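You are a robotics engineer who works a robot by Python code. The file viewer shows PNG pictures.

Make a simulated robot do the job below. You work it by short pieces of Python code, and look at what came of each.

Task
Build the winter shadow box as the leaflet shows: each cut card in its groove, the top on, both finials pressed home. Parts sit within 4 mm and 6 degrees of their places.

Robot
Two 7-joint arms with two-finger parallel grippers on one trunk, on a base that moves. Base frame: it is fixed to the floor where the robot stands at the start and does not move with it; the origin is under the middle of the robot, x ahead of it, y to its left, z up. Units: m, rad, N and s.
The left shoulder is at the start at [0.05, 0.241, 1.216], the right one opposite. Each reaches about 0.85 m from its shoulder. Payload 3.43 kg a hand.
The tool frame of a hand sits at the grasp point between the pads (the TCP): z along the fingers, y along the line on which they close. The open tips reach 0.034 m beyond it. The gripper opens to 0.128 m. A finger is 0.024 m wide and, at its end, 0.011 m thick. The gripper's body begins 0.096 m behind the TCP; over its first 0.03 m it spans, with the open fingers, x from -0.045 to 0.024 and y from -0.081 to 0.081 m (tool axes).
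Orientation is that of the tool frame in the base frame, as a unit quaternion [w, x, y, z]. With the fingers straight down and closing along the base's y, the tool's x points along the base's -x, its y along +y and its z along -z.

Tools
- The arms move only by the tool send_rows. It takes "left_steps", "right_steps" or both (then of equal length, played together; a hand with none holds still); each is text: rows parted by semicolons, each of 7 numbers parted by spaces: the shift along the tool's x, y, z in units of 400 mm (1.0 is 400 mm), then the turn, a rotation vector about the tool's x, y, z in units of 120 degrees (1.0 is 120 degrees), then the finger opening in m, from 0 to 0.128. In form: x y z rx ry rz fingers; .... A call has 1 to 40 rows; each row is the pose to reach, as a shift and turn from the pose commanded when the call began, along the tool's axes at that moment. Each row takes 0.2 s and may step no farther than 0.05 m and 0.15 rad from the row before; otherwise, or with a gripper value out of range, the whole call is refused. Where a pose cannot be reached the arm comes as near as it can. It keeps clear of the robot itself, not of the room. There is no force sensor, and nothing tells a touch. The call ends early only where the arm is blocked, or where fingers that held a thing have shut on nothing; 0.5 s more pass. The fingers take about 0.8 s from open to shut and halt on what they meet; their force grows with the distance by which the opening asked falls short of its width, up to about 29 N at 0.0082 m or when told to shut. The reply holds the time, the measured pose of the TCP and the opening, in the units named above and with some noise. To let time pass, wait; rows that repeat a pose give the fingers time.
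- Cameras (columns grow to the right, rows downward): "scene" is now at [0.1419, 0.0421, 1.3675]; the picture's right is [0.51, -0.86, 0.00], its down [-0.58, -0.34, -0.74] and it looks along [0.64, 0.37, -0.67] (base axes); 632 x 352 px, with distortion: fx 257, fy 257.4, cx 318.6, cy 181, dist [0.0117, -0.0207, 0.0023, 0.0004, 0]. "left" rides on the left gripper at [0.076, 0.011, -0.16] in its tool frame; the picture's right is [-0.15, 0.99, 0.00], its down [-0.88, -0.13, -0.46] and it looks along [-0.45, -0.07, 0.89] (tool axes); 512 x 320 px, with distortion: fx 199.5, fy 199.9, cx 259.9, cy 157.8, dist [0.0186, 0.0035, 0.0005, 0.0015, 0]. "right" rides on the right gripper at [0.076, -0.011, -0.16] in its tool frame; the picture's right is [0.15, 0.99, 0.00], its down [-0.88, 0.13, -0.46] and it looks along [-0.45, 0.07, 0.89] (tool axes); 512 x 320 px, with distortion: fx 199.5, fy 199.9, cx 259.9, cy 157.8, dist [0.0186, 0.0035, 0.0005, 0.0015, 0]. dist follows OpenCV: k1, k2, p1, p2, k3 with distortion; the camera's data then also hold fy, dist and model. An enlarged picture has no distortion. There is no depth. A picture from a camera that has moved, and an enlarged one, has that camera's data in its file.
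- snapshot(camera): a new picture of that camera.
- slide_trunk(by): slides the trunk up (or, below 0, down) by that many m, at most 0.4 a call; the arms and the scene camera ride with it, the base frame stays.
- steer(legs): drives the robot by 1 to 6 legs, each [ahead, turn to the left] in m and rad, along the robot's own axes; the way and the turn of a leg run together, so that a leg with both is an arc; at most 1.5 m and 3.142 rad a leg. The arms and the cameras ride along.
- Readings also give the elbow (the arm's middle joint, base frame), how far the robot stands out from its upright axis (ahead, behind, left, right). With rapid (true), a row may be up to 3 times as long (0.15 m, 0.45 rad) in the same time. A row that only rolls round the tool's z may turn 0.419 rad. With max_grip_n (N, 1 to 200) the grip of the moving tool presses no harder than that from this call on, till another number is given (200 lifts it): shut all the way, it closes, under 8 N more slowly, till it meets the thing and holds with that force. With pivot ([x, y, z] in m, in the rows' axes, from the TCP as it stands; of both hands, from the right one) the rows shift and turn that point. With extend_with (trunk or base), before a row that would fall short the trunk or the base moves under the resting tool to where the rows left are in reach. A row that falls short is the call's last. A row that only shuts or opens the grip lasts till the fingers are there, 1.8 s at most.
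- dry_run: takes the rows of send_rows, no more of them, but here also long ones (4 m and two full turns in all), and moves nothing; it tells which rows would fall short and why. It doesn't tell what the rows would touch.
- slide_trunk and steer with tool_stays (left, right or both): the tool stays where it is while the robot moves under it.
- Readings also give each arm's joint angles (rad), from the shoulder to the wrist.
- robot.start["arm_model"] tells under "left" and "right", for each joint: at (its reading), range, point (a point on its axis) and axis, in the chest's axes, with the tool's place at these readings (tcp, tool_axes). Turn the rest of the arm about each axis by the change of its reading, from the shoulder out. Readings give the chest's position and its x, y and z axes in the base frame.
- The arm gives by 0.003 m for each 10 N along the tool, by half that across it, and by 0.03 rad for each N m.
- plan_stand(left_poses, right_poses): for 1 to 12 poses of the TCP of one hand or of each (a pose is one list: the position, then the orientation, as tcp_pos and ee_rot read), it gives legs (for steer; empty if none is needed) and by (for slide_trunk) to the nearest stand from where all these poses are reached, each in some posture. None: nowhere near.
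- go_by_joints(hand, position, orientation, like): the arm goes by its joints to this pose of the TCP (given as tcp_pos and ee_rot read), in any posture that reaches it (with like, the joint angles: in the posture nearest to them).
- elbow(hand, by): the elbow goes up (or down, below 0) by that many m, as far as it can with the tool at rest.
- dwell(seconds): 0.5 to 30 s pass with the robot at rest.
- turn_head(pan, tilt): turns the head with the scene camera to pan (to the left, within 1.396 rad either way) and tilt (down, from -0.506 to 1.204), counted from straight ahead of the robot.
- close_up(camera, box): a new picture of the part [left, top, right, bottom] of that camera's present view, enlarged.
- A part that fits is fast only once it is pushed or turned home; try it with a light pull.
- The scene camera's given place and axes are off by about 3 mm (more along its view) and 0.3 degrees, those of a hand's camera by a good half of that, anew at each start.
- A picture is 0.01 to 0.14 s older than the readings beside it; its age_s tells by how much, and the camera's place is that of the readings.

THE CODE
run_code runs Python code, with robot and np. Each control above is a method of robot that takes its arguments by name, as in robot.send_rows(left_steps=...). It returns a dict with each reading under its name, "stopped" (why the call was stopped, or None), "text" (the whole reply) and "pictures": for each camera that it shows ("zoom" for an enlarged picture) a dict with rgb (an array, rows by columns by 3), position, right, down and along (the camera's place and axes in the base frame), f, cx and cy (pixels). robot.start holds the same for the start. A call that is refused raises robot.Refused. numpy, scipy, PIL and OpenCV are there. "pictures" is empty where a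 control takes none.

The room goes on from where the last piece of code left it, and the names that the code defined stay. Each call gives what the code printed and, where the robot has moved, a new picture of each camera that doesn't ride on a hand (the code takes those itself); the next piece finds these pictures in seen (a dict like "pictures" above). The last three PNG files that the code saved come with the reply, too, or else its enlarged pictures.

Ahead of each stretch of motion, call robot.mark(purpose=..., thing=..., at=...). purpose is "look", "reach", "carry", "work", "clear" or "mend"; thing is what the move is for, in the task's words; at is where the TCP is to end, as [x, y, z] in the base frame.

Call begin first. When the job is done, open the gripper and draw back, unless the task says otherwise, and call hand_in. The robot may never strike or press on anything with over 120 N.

Request:
begin()

```text
The code runs in /workdir/runs/start0.
time: 0.0
left_tcp_pos: [0.3767, 0.4532, 1.1584]
left_ee_rot: [0.0, 0.001, 1.0, 0.0]
left_grip_width: 0.1283
left_joint angles: [-0.099, 2.051, 0.281, 1.721, 2.07, -1.649, 0.264]
left_elbow: [0.0823, 0.5123, 1.3581]
right_tcp_pos: [0.3047, -0.0122, 1.0807]
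right_ee_rot: [0.001, -0.001, 1.0, 0.0]
right_grip_width: 0.1279
right_joint angles: [1.63, 0.25, -1.279, 2.026, -1.379, 1.819, -1.33]
right_elbow: [0.3587, -0.2977, 1.2405]
trunk travel left (down, up): [-0.387, 0.014]
robot x, y, heading: [0.0035, -0.0039, 0.001]
stands out: [0.421, 0.28, 0.581, 0.36]
chest position: [0.0009, 0.0006, 1.2152]
chest axes: [[1.0, 0.0, 0.0], [0.0, 1.0, 0.0], [0.0, 0.0, 1.0]]
head pan, tilt: [0.529, 0.74]
at 0 s; pictures: scene
```

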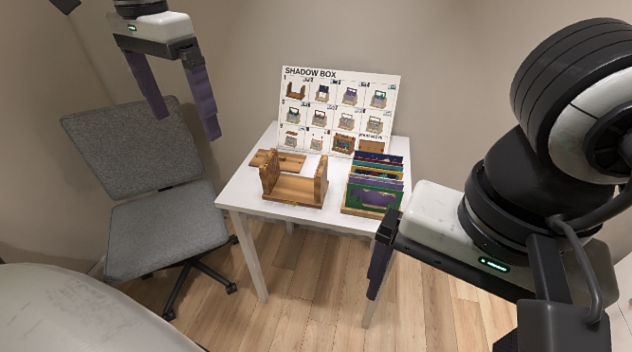

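```python
from PIL import Image
import cv2
def save(p,name,s=1):
    im=Image.fromarray(p['rgb'] if isinstance(p,dict) else p)
    if s!=1: im=im.resize((int(im.width*s),int(im.height*s)),Image.LANCZOS)
    im.save(name)
print(robot.start.keys())
print({k:v for k,v in robot.start['pictures']['scene'].items() if k!='rgb'})
z1=robot.close_up(camera='scene',box=[270,58,410,168]); print(z1['text'])
save(z1['pictures']['zoom'],'a.png')
z2=robot.close_up(camera='scene',box=[240,135,340,215]);save(z2['pictures']['zoom'],'b.png')
z3=robot.close_up(camera='scene',box=[325,140,425,225]);save(z3['pictures']['zoom'],'c.png')
print({k:(v if k!='rgb' else v.shape) for k,v in z1['pictures']['zoom'].items()})
print(robot.start['arm_model'])
```

```text
dict_keys(['stopped', 'text', 'time', 'left_tcp_pos', 'left_ee_rot', 'left_grip_width', 'left_joint angles', 'left_elbow', 'right_tcp_pos', 'right_ee_rot', 'right_grip_width', 'right_joint angles', 'right_elbow', 'trunk travel left (down, up)', 'robot x, y, heading', 'stands out', 'chest position', 'chest axes', 'head pan, tilt', 'pictures', 'arm_model'])
{'position': array([0.1419, 0.0421, 1.3675]), 'right': array([ 0.5051, -0.8631,  0.    ]), 'down': array([-0.5821, -0.3407, -0.7383]), 'along': array([ 0.6372,  0.3729, -0.6744]), 'f': 257.0, 'cx': 318.6, 'cy': 181.0, 'fy': 257.4, 'dist': array([ 0.0117, -0.0207,  0.0023,  0.0004,  0.    ]), 'model': 'radial', 'age_s': 0.118}
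3.19 times; it has an f, cx and cy of its own
{'position': array([0.1419, 0.0421, 1.3675]), 'right': array([ 0.5051, -0.8631,  0.    ]), 'down': array([-0.5821, -0.3407, -0.7383]), 'along': array([ 0.6372,  0.3729, -0.6744]), 'f': 819.5, 'cx': 247.7, 'cy': 392.3, 'age_s': 0.118, 'rgb': (351, 632, 3)}
{'left': {'at': [-0.09913, 2.05129, 0.2817, 1.72107, 2.06926, -1.65003, 0.26372], 'range': [[-1.15192, 2.96706], [-0.40143, 2.56563], [-2.56563, 2.56563], [0.03491, 2.51327], [-2.86234, 2.86234], [-2.00713, 2.00713], [-3.00197, 3.00197]], 'point': [[0.05, 0.1767, 0.0], [0.05, 0.2411, 0.0], [0.0543, 0.3236, 0.0428], [0.0838, 0.5135, 0.1456], [0.18, 0.5057, 0.1628], [0.3763, 0.4527, 0.179], [0.3764, 0.4527, 0.124]], 'axis': [[0.0, -1.0, 0.0], [0.9951, 0.0, -0.0989], [-0.0457, -0.8868, -0.4599], [0.1923, 0.444, -0.8752], [-0.9624, 0.2598, -0.0797], [-0.2606, -0.9655, -0.0007], [-0.0006, -0.0006, 1.0]], 'slides': [False, False, False, False, False, False, False], 'tcp': [0.3765, 0.4528, -0.057], 'tool_axes': [[-1.0, -0.0001, -0.0006], [-0.0001, 1.0, 0.0006], [0.0006, 0.0006, -1.0]]}, 'right': {'at': [1.62961, 0.24888, -1.27933, 2.02703, -1.37968, 1.81863, -1.33064], 'range': [[-1.15192, 2.96706], [-0.40143, 2.56563], [-2.56563, 2.56563], [0.03491, 2.51327], [-2.86234, 2.86234], [-2.00713, 2.00713], [-3.00197, 3.00197]], 'point': [[0.05, -0.1768, 0.0], [0.05, -0.2412, 0.0], [0.14, -0.2641, 0.0053], [0.3543, -0.299, 0.0237], [0.3515, -0.2048, 0.0509], [0.3046, -0.0126, 0.1009], [0.3046, -0.0127, 0.0459]], 'axis': [[0.0, -1.0, 0.0], [0.0589, 0.0, -0.9983], [0.9675, -0.2464, 0.0571], [-0.1271, -0.2786, 0.952], [-0.23, 0.9419, 0.2449], [-0.9714, -0.2373, 0.0005], [-0.0004, -0.0005, -1.0]], 'slides': [False, False, False, False, False, False, False], 'tcp': [0.3045, -0.0128, -0.1351],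 'tool_axes': [[-1.0, 0.0006, 0.0004], [0.0006, 1.0, -0.0005], [-0.0004, -0.0005, -1.0]]}}
at 0 s; pictures: a.png, b.png, c.png
```

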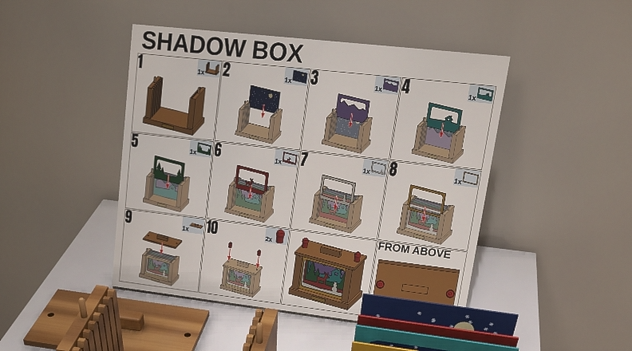

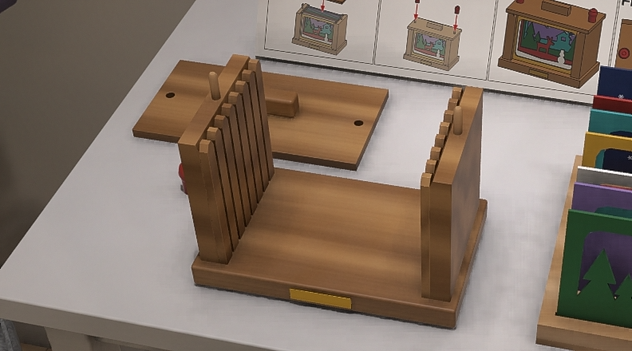

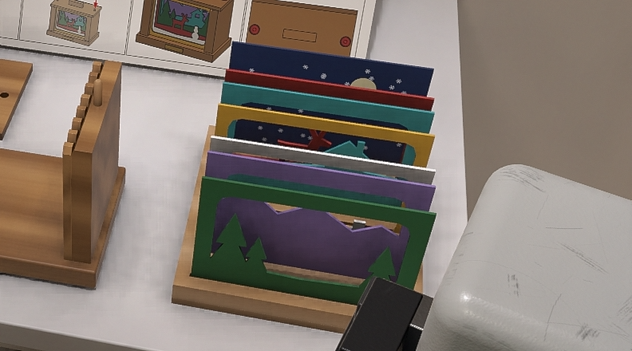

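```python
def zoom(box,name=None,cam='scene',s=2):
    z=robot.close_up(camera=cam,box=box)['pictures']['zoom']
    if name: save(z,name,s)
    return z
za=zoom([278,70,342,106],'a.png'); zb=zoom([336,74,400,110],'b.png'); zc=zoom([276,96,340,132],'c.png')
```

```text
at 0 s; pictures: a.png, b.png, c.png
```

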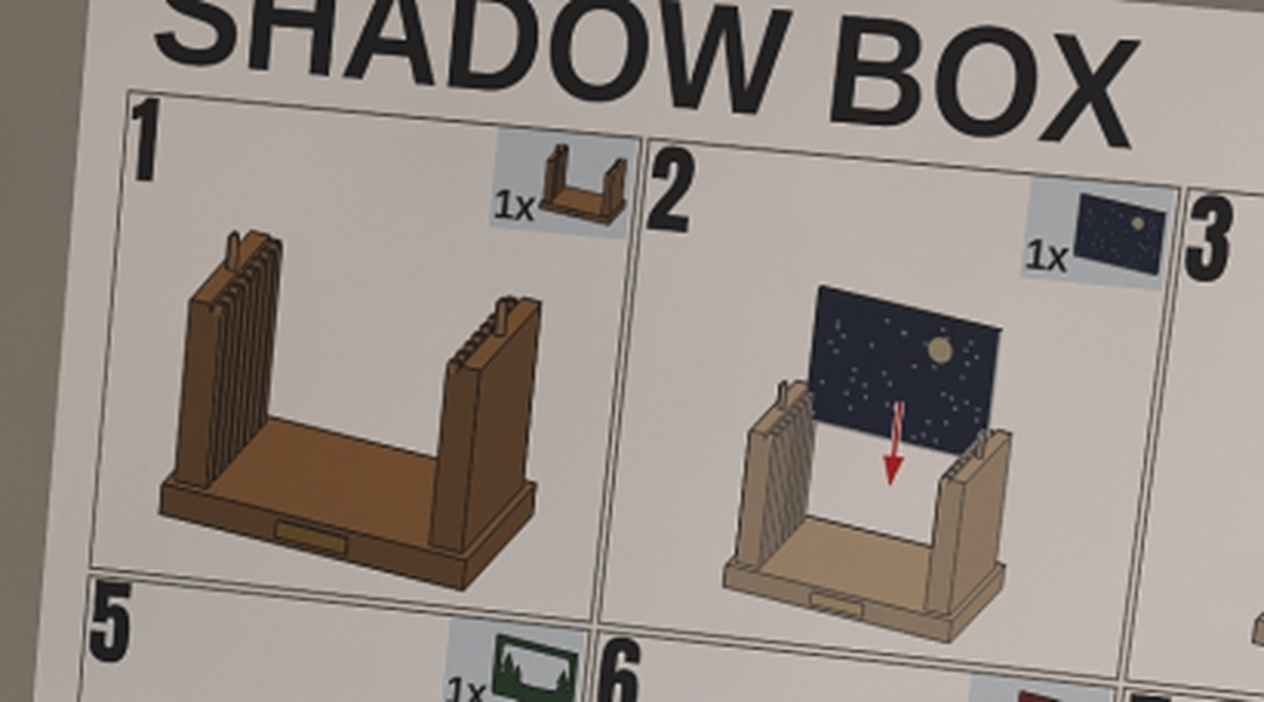

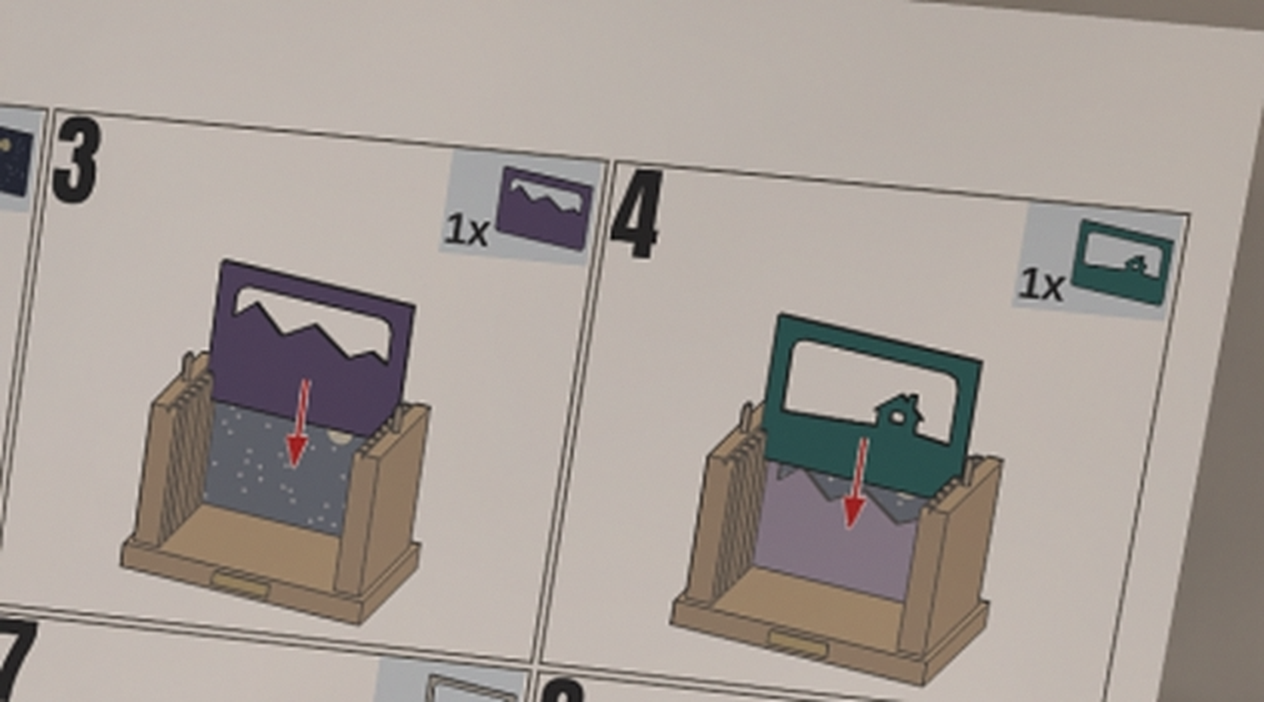

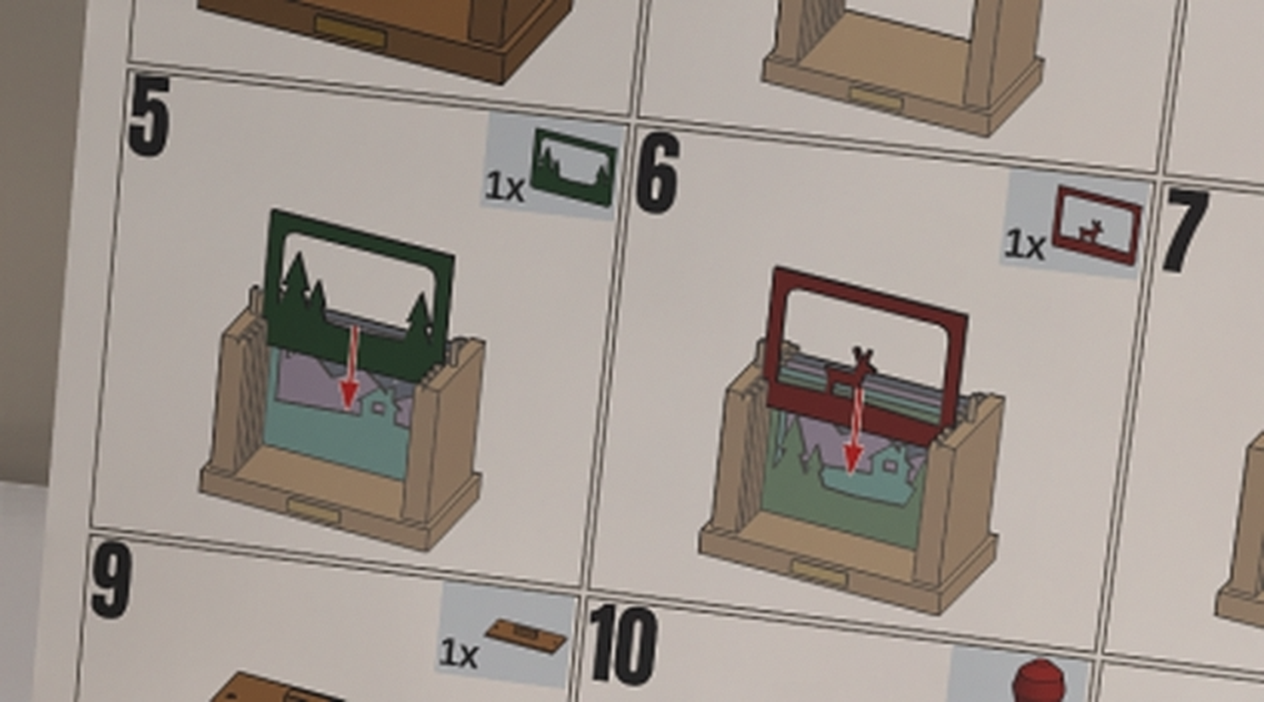

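```python
za=zoom([332,102,396,138],'a.png'); zb=zoom([274,120,338,156],'b.png'); zc=zoom([328,126,392,162],'c.png')
```

```text
at 0 s; pictures: a.png, b.png, c.png
```

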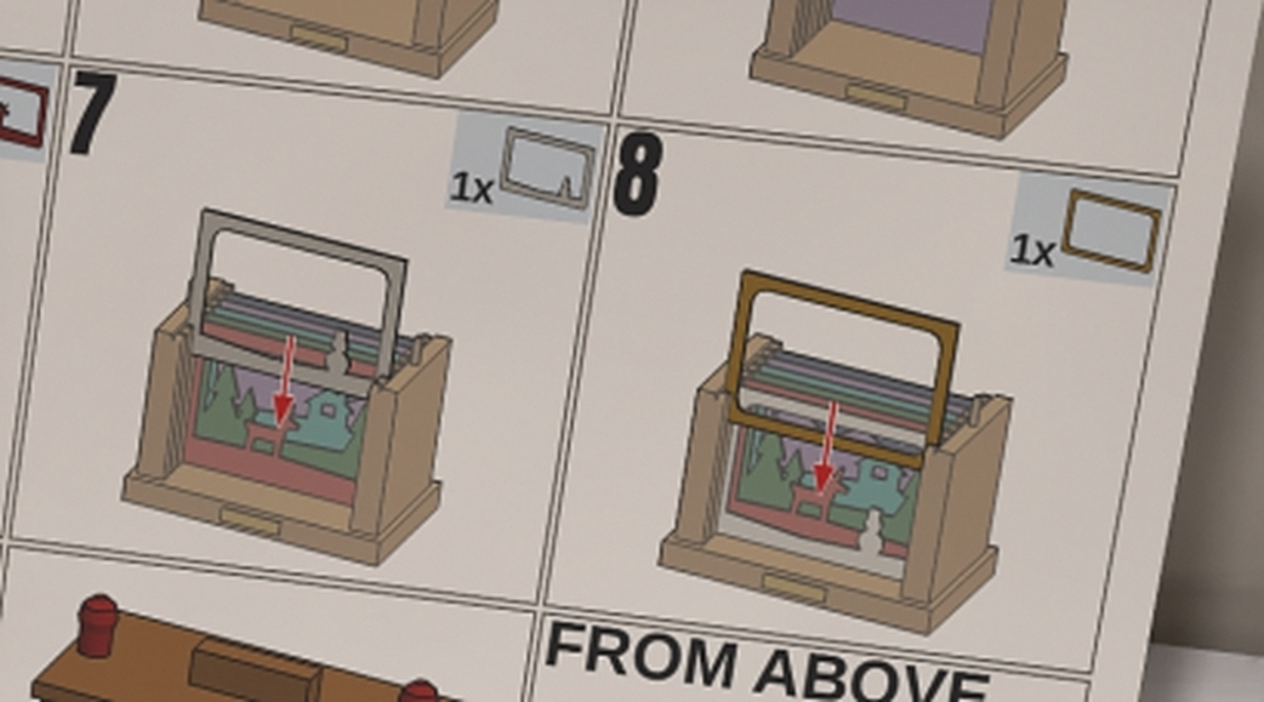

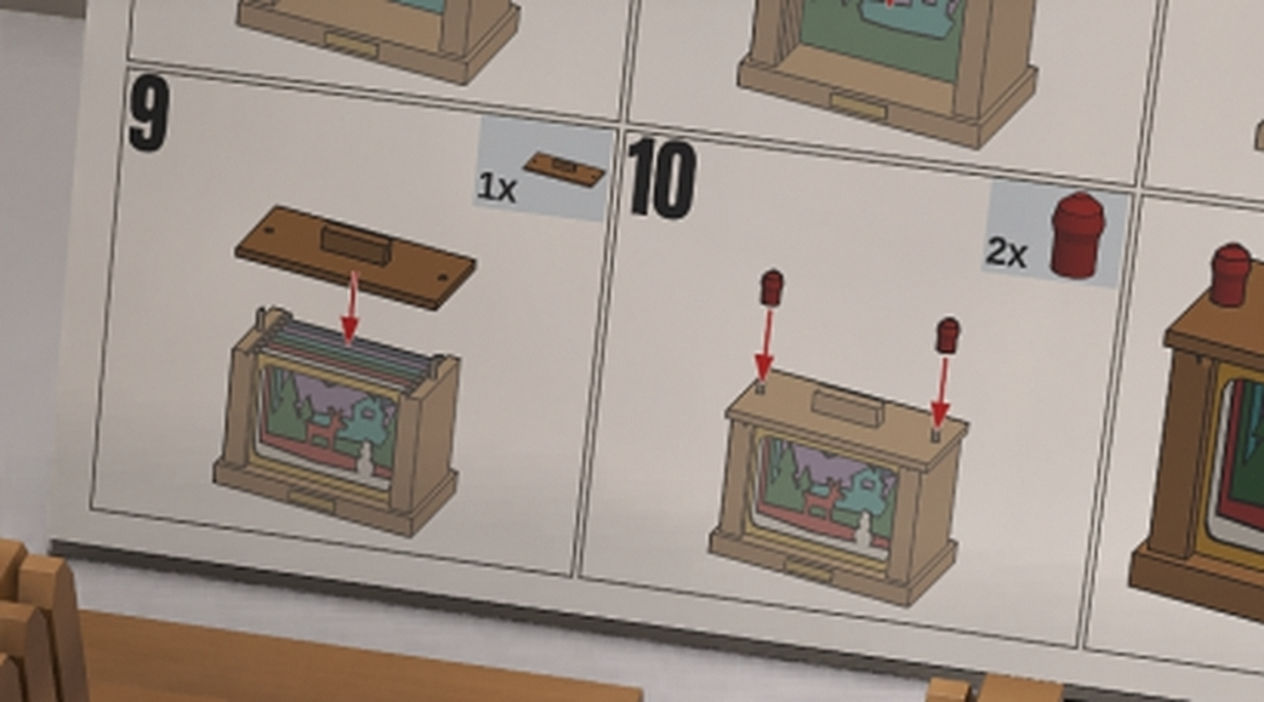

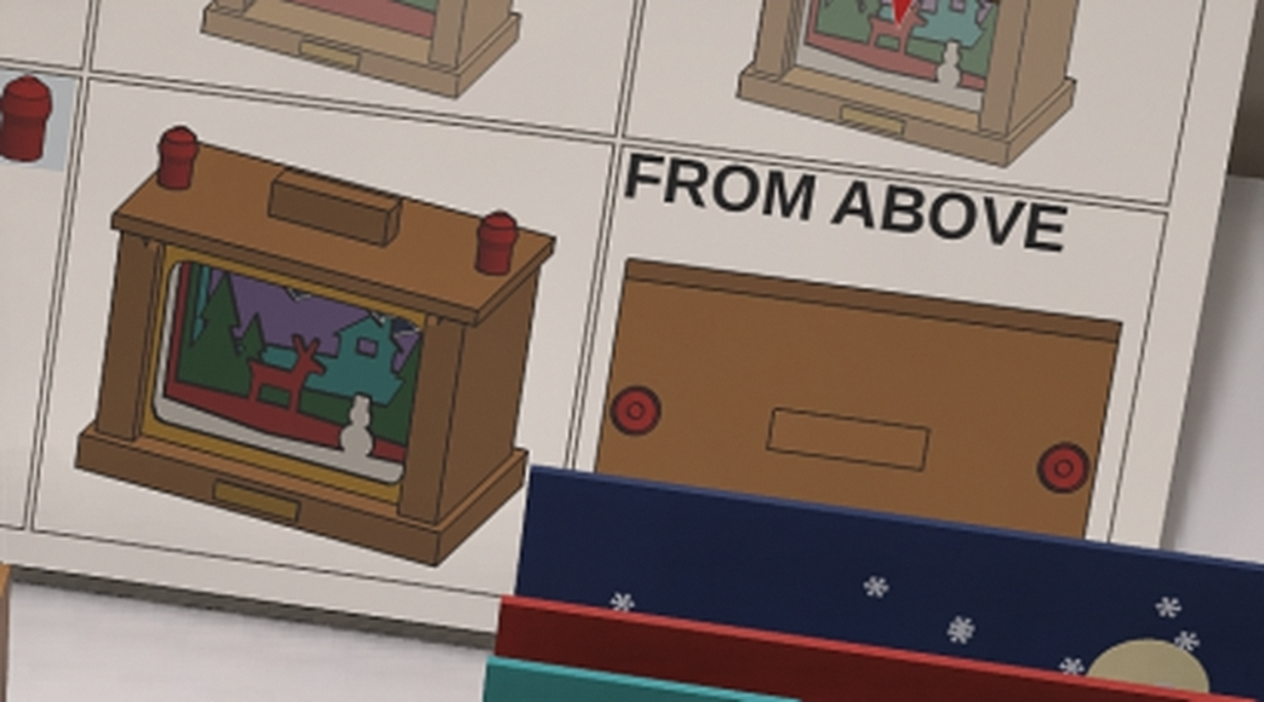

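```python
sl=robot.snapshot(camera='left')['pictures']['left']; sr=robot.snapshot(camera='right')['pictures']['right']
save(sl,'a.png',2);save(sr,'b.png',2); S0=robot.start['pictures']['scene']; save(S0,'c.png',2)
```

```text
at 0 s; pictures: a.png, b.png, c.png
```

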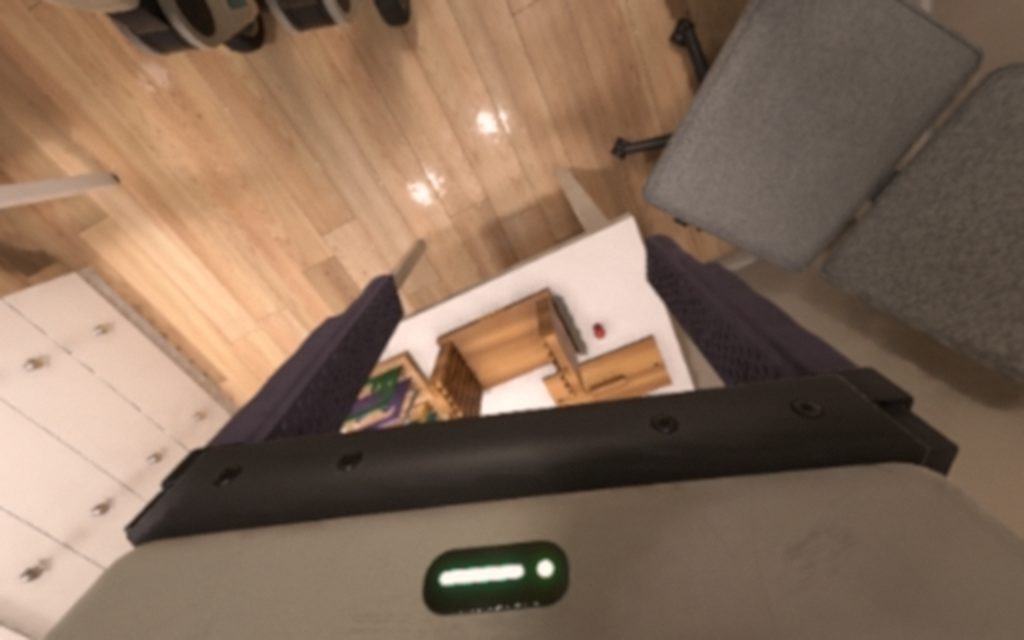

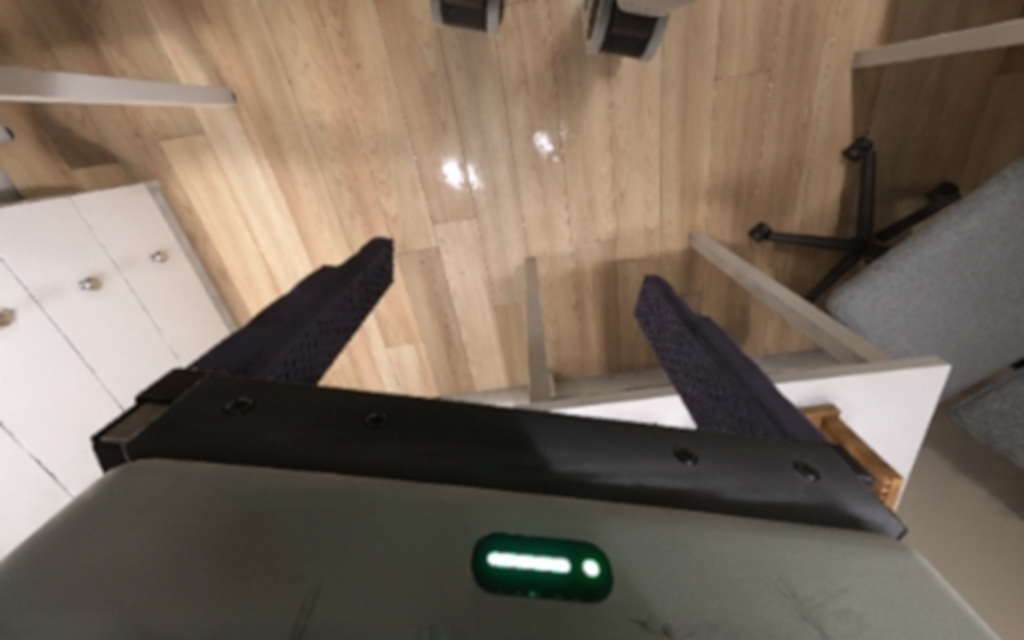

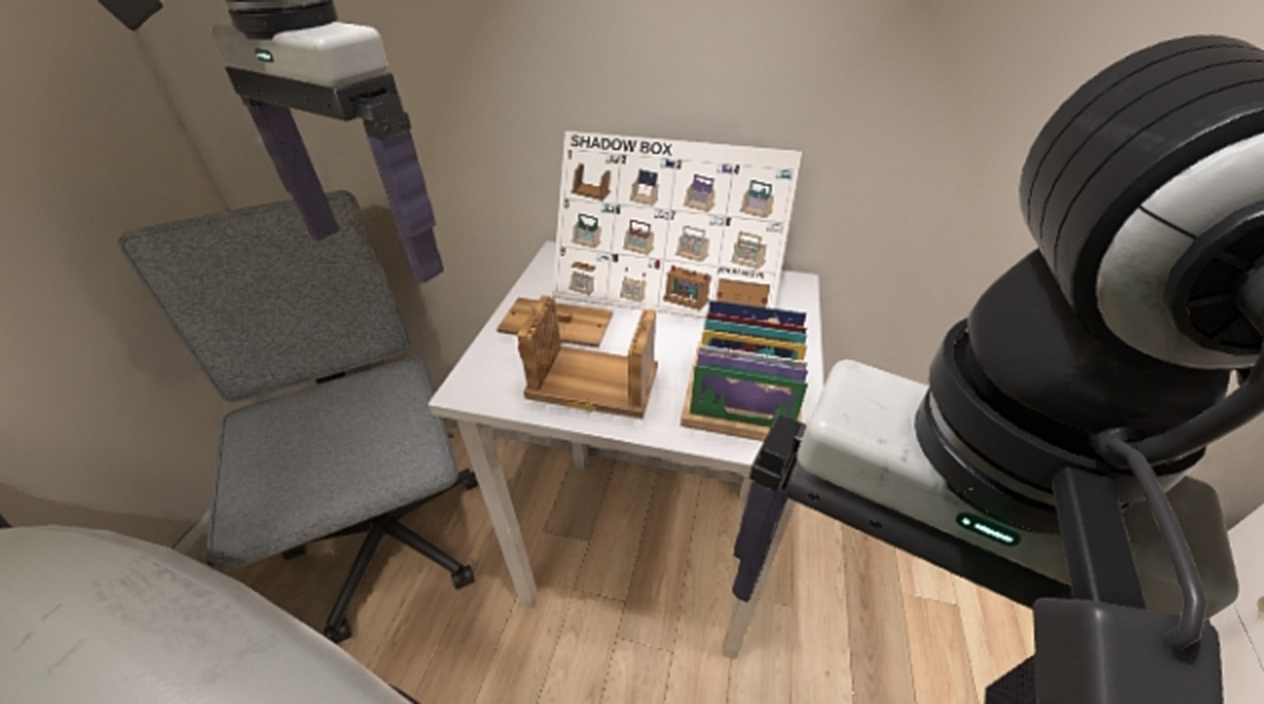

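```python
zA=zoom([240,145,340,205],'a.png'); zB=zoom([325,145,425,205],'b.png'); zC=zoom([325,170,425,230],'c.png')
for z in (zA,zB,zC): print(z['f'],z['cx'],z['cy'],z['rgb'].shape)
```

```text
1505.7 483.4 210.6 (351, 632, 3)
1505.7 -14.4 210.6 (351, 632, 3)
1505.7 -13.8 64.8 (351, 632, 3)
at 0 s; pictures: a.png, b.png, c.png
```

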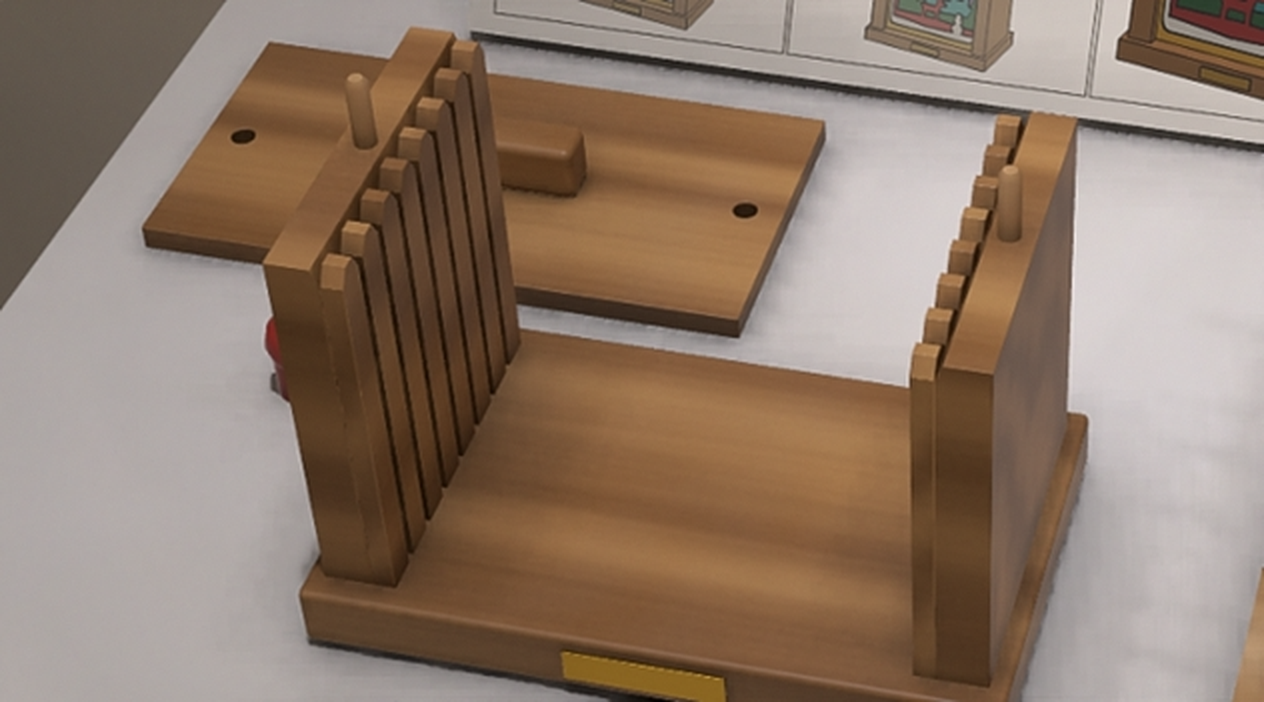

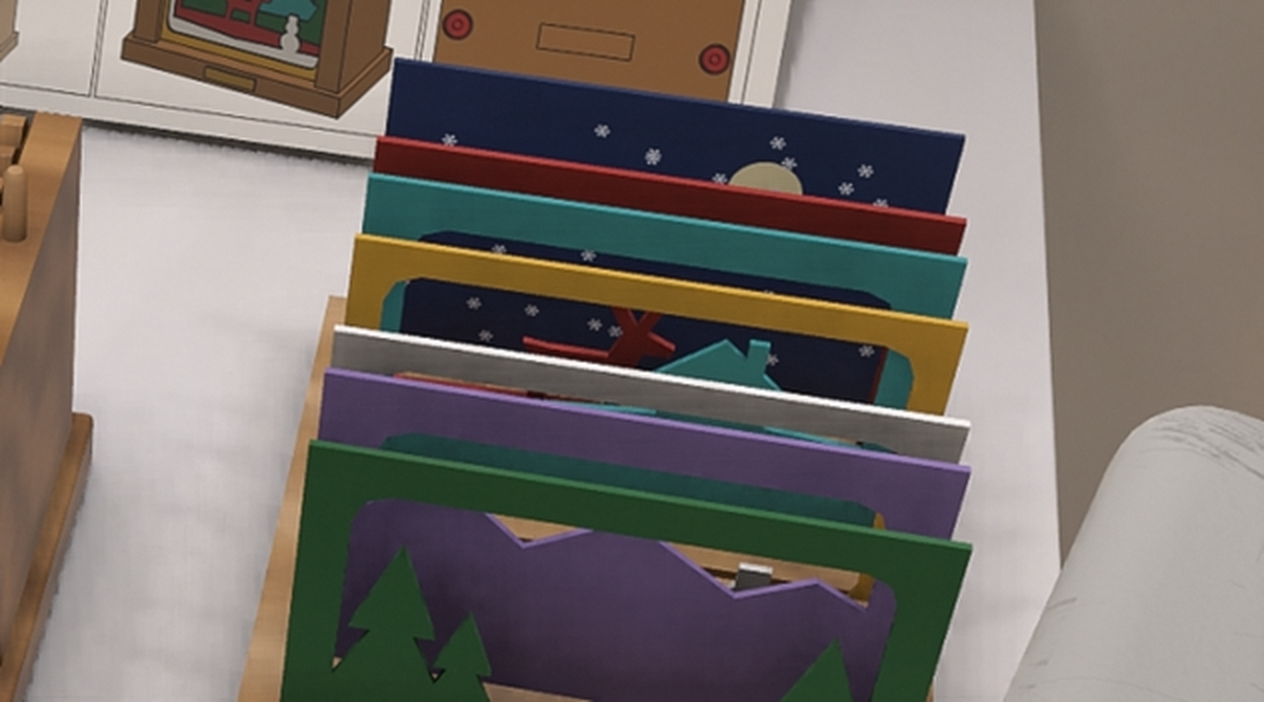

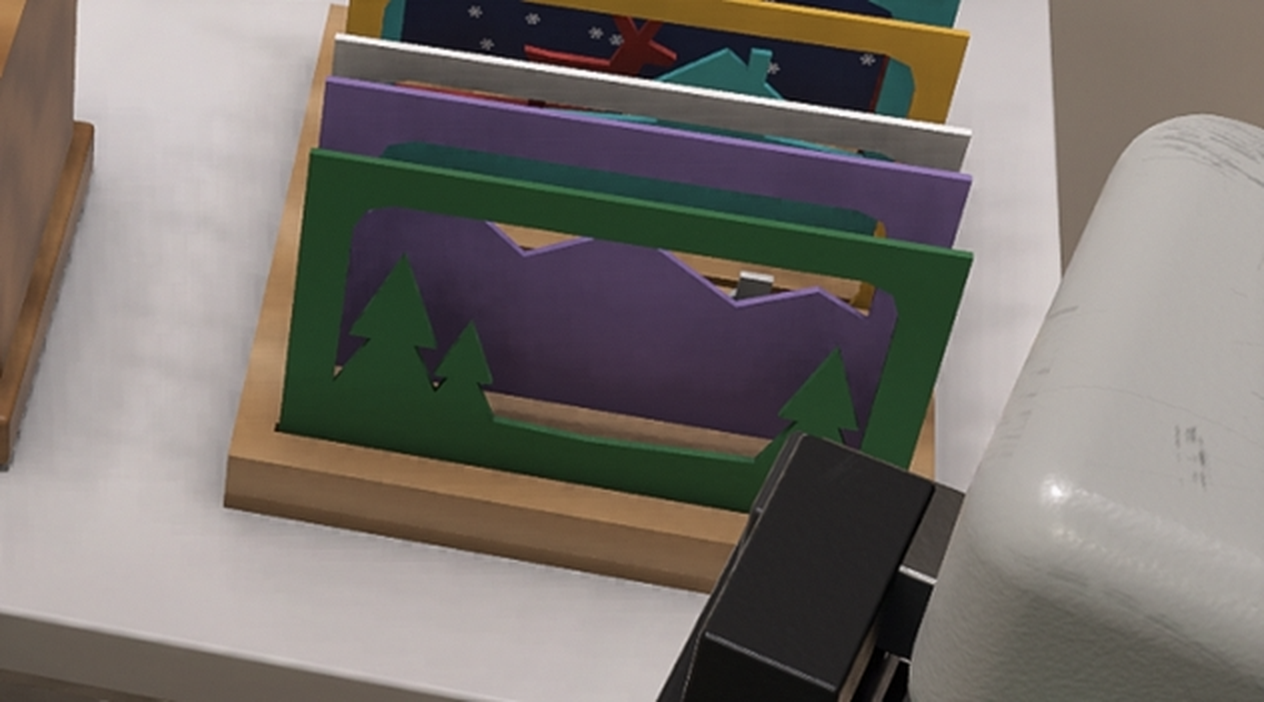

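```python
zL=zoom([210,125,340,215],'a.png',cam='left'); zL2=zoom([170,95,360,215],'b.png',cam='left'); zR=zoom([350,170,480,270],'c.png',cam='right')
for z in (zL,zL2,zR): print({k:(v if k!='rgb' else v.shape) for k,v in z.items()})
```

```text
{'position': array([0.3001, 0.4637, 1.32  ]), 'right': array([0.1466, 0.9892, 0.    ]), 'down': array([ 0.8802, -0.1305,  0.4564]), 'along': array([ 0.4515, -0.0669, -0.8898]), 'f': 712.1, 'cx': 202.7, 'cy': 116.5, 'age_s': 0.118, 'rgb': (320, 512, 3)}
{'position': array([0.3001, 0.4637, 1.32  ]), 'right': array([0.1466, 0.9892, 0.    ]), 'down': array([ 0.8802, -0.1305,  0.4564]), 'along': array([ 0.4515, -0.0669, -0.8898]), 'f': 534.1, 'cx': 242.9, 'cy': 167.4, 'age_s': 0.118, 'rgb': (320, 512, 3)}
{'position': array([ 0.2286, -0.0241,  1.2402]), 'right': array([-0.1464,  0.9892, -0.001 ]), 'down': array([0.8814, 0.1309, 0.4539]), 'along': array([ 0.4492,  0.0656, -0.891 ]), 'f': 645.7, 'cx': -233.5, 'cy': -37.9, 'age_s': 0.121, 'rgb': (320, 512, 3)}
at 0 s; pictures: a.png, b.png, c.png
```

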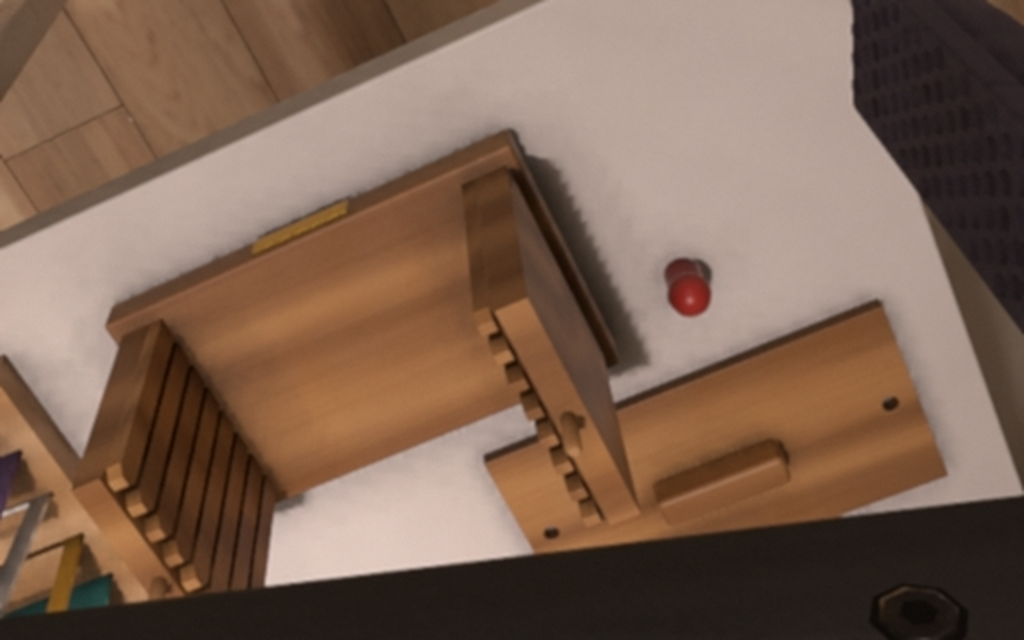

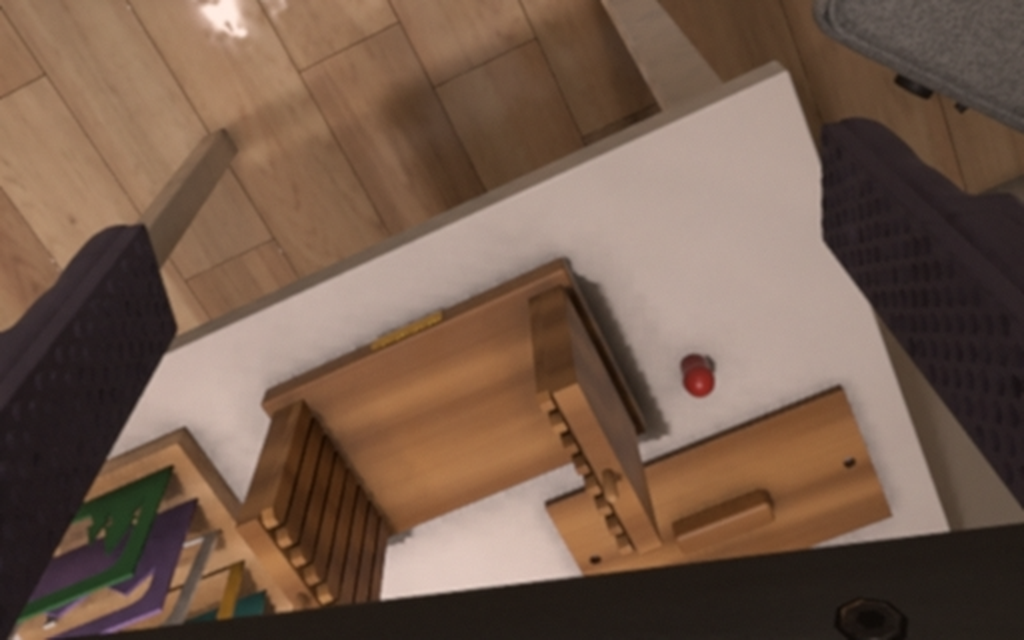

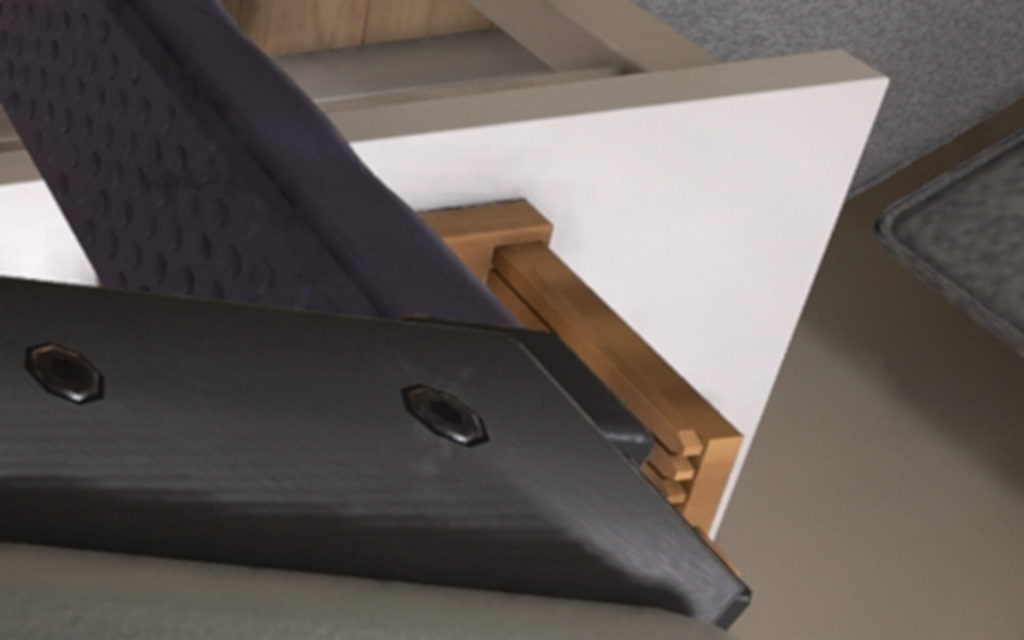

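```python
from scipy.spatial.transform import Rotation as Rot
from scipy.optimize import least_squares
np.set_printoptions(precision=4,suppress=True,linewidth=150)
def ray(p,u,v,s=2):
    u=(u+0.5)/s-0.5; v=(v+0.5)/s-0.5
    if 'dist' in p and p['dist'] is not None:
        K=np.array([[p['f'],0,p['cx']],[0,p.get('fy',p['f']),p['cy']],[0,0,1]])
        x,y=cv2.undistortPoints(np.array([[[u,v]]],float),K,np.array(p['dist'],float))[0,0]
    else: x=(u-p['cx'])/p['f']; y=(v-p['cy'])/p.get('fy',p['f'])
    d=np.array(p['right'])*x+np.array(p['down'])*y+np.array(p['along'])
    return np.array(p['position']),d/np.linalg.norm(d)
def proj(p,X,s=2):
    X=np.atleast_2d(X)-np.array(p['position'])
    c=np.stack([X@p['right'],X@p['down'],X@p['along']],1)
    x=c[:,0]/c[:,2];y=c[:,1]/c[:,2]
    if 'dist' in p and p['dist'] is not None:
        k1,k2,p1,p2,k3=p['dist'];r2=x*x+y*y;k=1+k1*r2+k2*r2**2+k3*r2**3
        x,y=x*k+2*p1*x*y+p2*(r2+2*x*x),y*k+p1*(r2+2*y*y)+2*p2*x*y
    uv=np.stack([x*p['f']+p['cx'],y*p.get('fy',p['f'])+p['cy']],1)
    return np.squeeze((uv+0.5)*s-0.5)
def tri(*obs):
    A=np.zeros((3,3));b=np.zeros(3);rs=[ray(*o) for o in obs]
    for o,d in rs:
        M=np.eye(3)-np.outer(d,d);A+=M;b+=M@o
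    X=np.linalg.solve(A,b)
    return X,[round(1000*np.linalg.norm(np.cross(X-o,d)),1) for o,d in rs]
def onz(p,u,v,z,s=2):
    o,d=ray(p,u,v,s);return o+d*(z-o[2])/d[2]
print('wallL front outer top',tri((zA,264,264),(zL,527,298),(zR,743,436)))
print('wallL front inner top',tri((zA,311,269),(zL,495,312),(zR,708,438)))
print('wallL back outer',tri((zA,411,27),(zL,639,513)))
print('wallR front outer',tri((zA,994,373),(zL,74,489)))
print('base FL top',tri((zA,301,594),(zL,512,145),(zR,551,228)))
print('base FL bot',tri((zA,309,640),(zL,510,130),(zR,524,200)))
print('hole L',tri((zA,243,136),(zL,891,404)))
print('hole R',tri((zA,745,210),(zL,551,533)))
print('top FL',tri((zA,143,229),(zL,882,305)))
print('top FR',tri((zA,741,320),(zL,485,461)))
print('table FL',tri((S0,430,404),(zL2,787,72),(zR,888,78)))
```

```text
wallL front outer top (array([0.5405, 0.4697, 0.9054]), [np.float64(2.2), np.float64(0.6), np.float64(1.7)])
wallL front inner top (array([0.5443, 0.4585, 0.9052]), [np.float64(2.5), np.float64(0.7), np.float64(2.1)])
wallL back outer (array([0.6329, 0.4992, 0.9097]), [np.float64(0.4), np.float64(0.4)])
wallR front outer (array([0.5942, 0.2997, 0.9072]), [np.float64(0.1), np.float64(0.1)])
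base FL top (array([0.5333, 0.4726, 0.797 ]), [np.float64(2.3), np.float64(1.0), np.float64(2.1)])
base FL bot (array([0.5334, 0.4731, 0.7789]), [np.float64(2.5), np.float64(0.7), np.float64(2.0)])
hole L (array([0.6834, 0.6241, 0.7934]), [np.float64(0.6), np.float64(0.6)])
hole R (array([0.734 , 0.4679, 0.7919]), [np.float64(0.3), np.float64(0.3)])
top FL (array([0.6321, 0.62  , 0.793 ]), [np.float64(0.8), np.float64(0.8)])
top FR (array([0.6917, 0.4421, 0.789 ]), [np.float64(1.1), np.float64(1.1)])
table FL (array([0.4502, 0.5958, 0.7784]), [np.float64(2.9), np.float64(1.1), np.float64(2.2)])
at 0 s; pictures: none, as the robot has not moved
```

```python
th=np.radians(17.5);U=np.array([np.cos(th),np.sin(th),0]);V=np.array([-np.sin(th),np.cos(th),0]);Z=np.array([0,0,1.])
def uv(X): X=np.array(X);return np.array([X@U,X@V,X[2]])
g=tri((zB,311,440),(zL2,133,578));print(g,uv(g[0]))
zt=g[0][2]
for n,a,b in [('navy',(395,58),(965,135)),('red',(377,137),(966,219)),('teal',(369,174),(967,258)),('yel',(356,234),(968,324)),('white',(335,326),(970,423)),('purple',(326,369),(971,467)),('green',(311,440),(972,545))]:
    print(n,uv(onz(zB,*a,zt)),uv(onz(zB,*b,zt)))
for n,p,a in [('caster',sl,(618,148)),('caster2',sl,(683,30)),('legFL',sl,(562,170)),('legFR',sl,(422,242)),('wheel',sl,(395,22)),('wheel',sl,(310,28)),('wheel',sl,(170,52)),('wheelR',sr,(470,30)),('wheelR',sr,(625,57)),('leg other',sr,(856,62)),('leg other',sr,(232,98)),('cab',sr,(158,183))]:
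    X=onz(p,*a,0.02);print(n,X,uv(X))
print('seat',tri((sl,648,195),(sr,828,305)))
print('chair back top', [uv(onz(S0,345,192,z)) for z in (0.85,0.95,1.05)])
print('table back', uv(onz(S0,548,241,.78)),uv(onz(S0,818,274,.78)))
print('leaflet foot',uv(onz(zA,472,38,.78)),uv(onz(zA,1260,150,.78)))
def quat(R):
    q=Rot.from_matrix(R).as_quat();return [q[3],q[0],q[1],q[2]]
def Rq(q): return Rot.from_quat([q[1],q[2],q[3],q[0]]).as_matrix()
def Rdown(xdir):
    x=np.array(xdir,float);x/=np.linalg.norm(x);z=-Z;return np.stack([x,np.cross(z,x),z],1)
def W(u,v,z): return U*u+V*v+Z*z
```

```text
(array([0.6269, 0.2337, 0.8922]), [np.float64(1.1), np.float64(1.1)]) [0.6682 0.0344 0.8922]
navy [0.8225 0.0341 0.8922] [ 0.8212 -0.1153  0.8922]
red [0.7863 0.0344 0.8922] [ 0.7852 -0.115   0.8922]
teal [0.7701 0.0344 0.8922] [ 0.7692 -0.115   0.8922]
yel [0.7449 0.0345 0.8922] [ 0.7433 -0.1148  0.8922]
white [0.7084 0.0348 0.8922] [ 0.7068 -0.1147  0.8922]
purple [0.6923 0.0348 0.8922] [ 0.6913 -0.1147  0.8922]
green [0.6667 0.0348 0.8922] [ 0.6652 -0.1145  0.8922]
caster [0.443  0.7384 0.02  ] [0.6445 0.5711 0.02  ]
caster2 [0.181  0.9163 0.02  ] [0.4482 0.8194 0.02  ]
legFL [0.4797 0.5666 0.02  ] [0.6278 0.3961 0.02  ]
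legFR [0.6368 0.0816 0.02  ] [ 0.6319 -0.1136  0.02  ]
wheel [0.0505 0.1658 0.02  ] [0.098  0.1429 0.02  ]
wheel [ 0.0319 -0.0602  0.02  ] [ 0.0123 -0.067   0.02  ]
wheel [ 0.033  -0.4505  0.02  ] [-0.104  -0.4396  0.02  ]
wheelR [ 0.0702 -0.1765  0.02  ] [ 0.0139 -0.1895  0.02  ]
wheelR [0.0691 0.2214 0.02  ] [0.1325 0.1903 0.02  ]
leg other [0.0024 0.8021 0.02  ] [0.2435 0.7643 0.02  ]
leg other [ 0.3139 -0.7884  0.02  ] [ 0.0623 -0.8463  0.02  ]
cab [ 0.5705 -1.0366  0.02  ] [ 0.2324 -1.1602  0.02  ]
seat (array([0.5089, 0.7153, 0.4183]), [np.float64(4.6), np.float64(4.6)])
chair back top [array([1.1274, 0.9261, 0.85  ]), array([0.9382, 0.7467, 0.95  ]), array([0.7489, 0.5672, 1.05  ])]
table back [1.1309 0.4319 0.78  ] [ 1.1258 -0.1655  0.78  ]
leaflet foot [0.9246 0.3452 0.78  ] [0.922  0.0775 0.78  ]
at 0 s; pictures: none, as the robot has not moved
```

```python
goal=W(0.27,0.13,0)[:2]; cur=np.array([0.0035,-0.0039]); d=goal-cur; a=np.arctan2(d[1],d[0])
robot.mark(purpose='reach',thing='cut cards in the rack',at=list(W(0.575,0.118,1.08)))
r=robot.steer(legs=[[0,float(a-0.001)],[float(np.linalg.norm(d)),0],[0,float(th-a)]]);print(r['text'])
r=robot.turn_head(pan=0.0,tilt=0.85);print(r['text'])
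sl1=robot.snapshot(camera='left')['pictures']['left']; sr1=robot.snapshot(camera='right')['pictures']['right']
save(sl1,'a.png',2);save(sr1,'b.png',2)
```

```text
time: 5.7
left_tcp_pos: [0.4316, 0.7492, 1.1599]
left_ee_rot: [0.001, -0.154, 0.988, 0.001]
left_grip_width: 0.1283
left_joint angles: [-0.098, 2.051, 0.281, 1.723, 2.07, -1.651, 0.265]
left_elbow: [0.1355, 0.7185, 1.3633]
right_tcp_pos: [0.5072, 0.2854, 1.0811]
right_ee_rot: [0.0, -0.155, 0.988, 0.0]
right_grip_width: 0.1279
right_joint angles: [1.63, 0.25, -1.279, 2.028, -1.379, 1.819, -1.33]
right_elbow: [0.6408, 0.0268, 1.24]
trunk travel left (down, up): [-0.387, 0.014]
robot x, y, heading: [0.2133, 0.2037, 0.312]
stands out: [0.421, 0.28, 0.581, 0.361]
chest position: [0.2135, 0.2048, 1.2163]
chest axes: [[0.9521, 0.3057, 0.0], [-0.3057, 0.9521, 0.0], [0.0, -0.0001, 1.0]]
head pan, tilt: [0.529, 0.74]
time: 7.1
left_tcp_pos: [0.4318, 0.7493, 1.1597]
left_ee_rot: [0.0, -0.154, 0.988, 0.0]
left_grip_width: 0.1283
left_joint angles: [-0.098, 2.051, 0.281, 1.723, 2.07, -1.651, 0.265]
left_elbow: [0.1355, 0.7185, 1.3633]
right_tcp_pos: [0.5072, 0.2854, 1.0812]
right_ee_rot: [0.0, -0.155, 0.988, 0.0]
right_grip_width: 0.1279
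right_joint angles: [1.63, 0.25, -1.279, 2.028, -1.379, 1.819, -1.33]
right_elbow: [0.6408, 0.0268, 1.24]
trunk travel left (down, up): [-0.387, 0.014]
robot x, y, heading: [0.2133, 0.2037, 0.312]
stands out: [0.421, 0.28, 0.581, 0.361]
chest position: [0.2135, 0.2049, 1.2163]
chest axes: [[0.9522, 0.3054, 0.0], [-0.3054, 0.9522, 0.0], [0.0, 0.0, 1.0]]
head pan, tilt: [-0.002, 0.852]
at 7 s; pictures: scene, a.png, b.png
```

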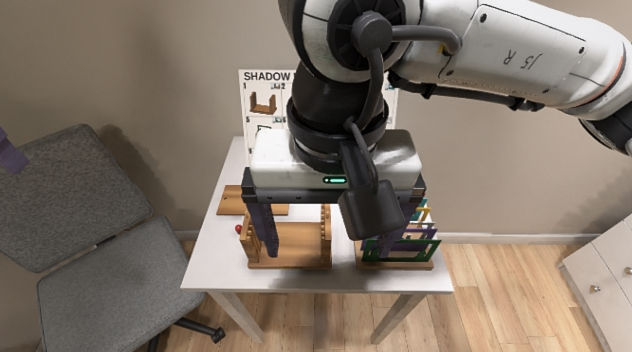

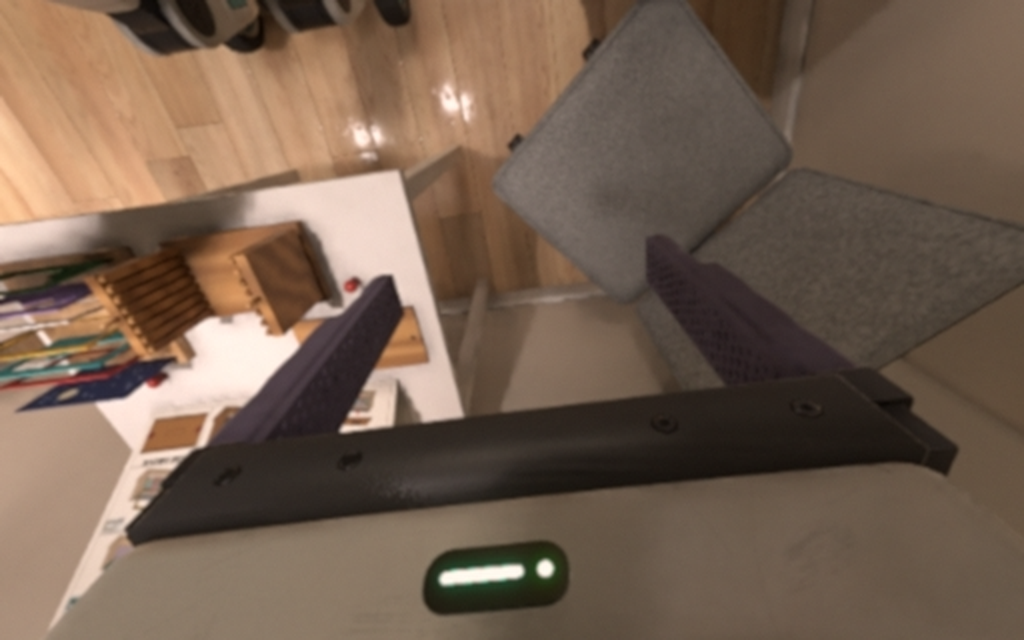

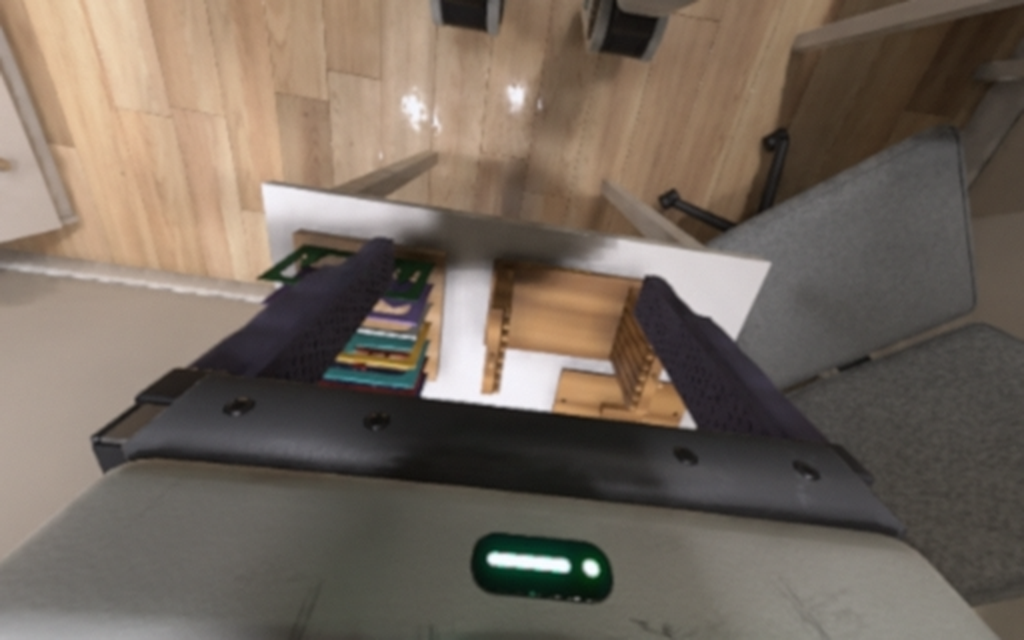

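```python
r1=r
zR1=zoom([230,122,340,212],'a.png',cam='right'); zL1=zoom([40,100,190,190],'b.png',cam='left'); zS1=zoom([225,192,350,274],'c.png')
zL1b=zoom([0,120,110,210],None,cam='left'); zR1b=zoom([125,110,235,200],None,cam='right'); zS1b=zoom([345,200,450,275])
for z in (zR1,zL1,zS1): print({k:(v if k!='rgb' else v.shape) for k,v in z.items()})
t=robot.snapshot(camera='right');print(t.keys(),t['text'])
```

```text
{'position': array([0.437 , 0.251 , 1.2403]), 'right': array([-0.4401,  0.898 , -0.0007]), 'down': array([0.7984, 0.3917, 0.4572]), 'along': array([ 0.4109,  0.2007, -0.8893]), 'f': 711.4, 'cx': 167.0, 'cy': 127.3, 'age_s': 0.106, 'rgb': (320, 512, 3)}
{'position': array([0.3575, 0.738 , 1.3191]), 'right': array([-0.1627,  0.9866,  0.0004]), 'down': array([0.8776, 0.1446, 0.457 ]), 'along': array([ 0.4509,  0.0748, -0.8894]), 'f': 702.0, 'cx': 757.5, 'cy': 204.7, 'age_s': 0.103, 'rgb': (320, 512, 3)}
{'position': array([0.3537, 0.2498, 1.3585]), 'right': array([ 0.3044, -0.9526,  0.    ]), 'down': array([-0.7164, -0.2289, -0.6591]), 'along': array([ 0.6278,  0.2006, -0.7521]), 'f': 1105.7, 'cx': 449.5, 'cy': -46.9, 'age_s': 0.103, 'rgb': (351, 632, 3)}
dict_keys(['stopped', 'text', 'taken', 'pictures']) taken
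at 7 s; pictures: a.png, b.png, c.png
```

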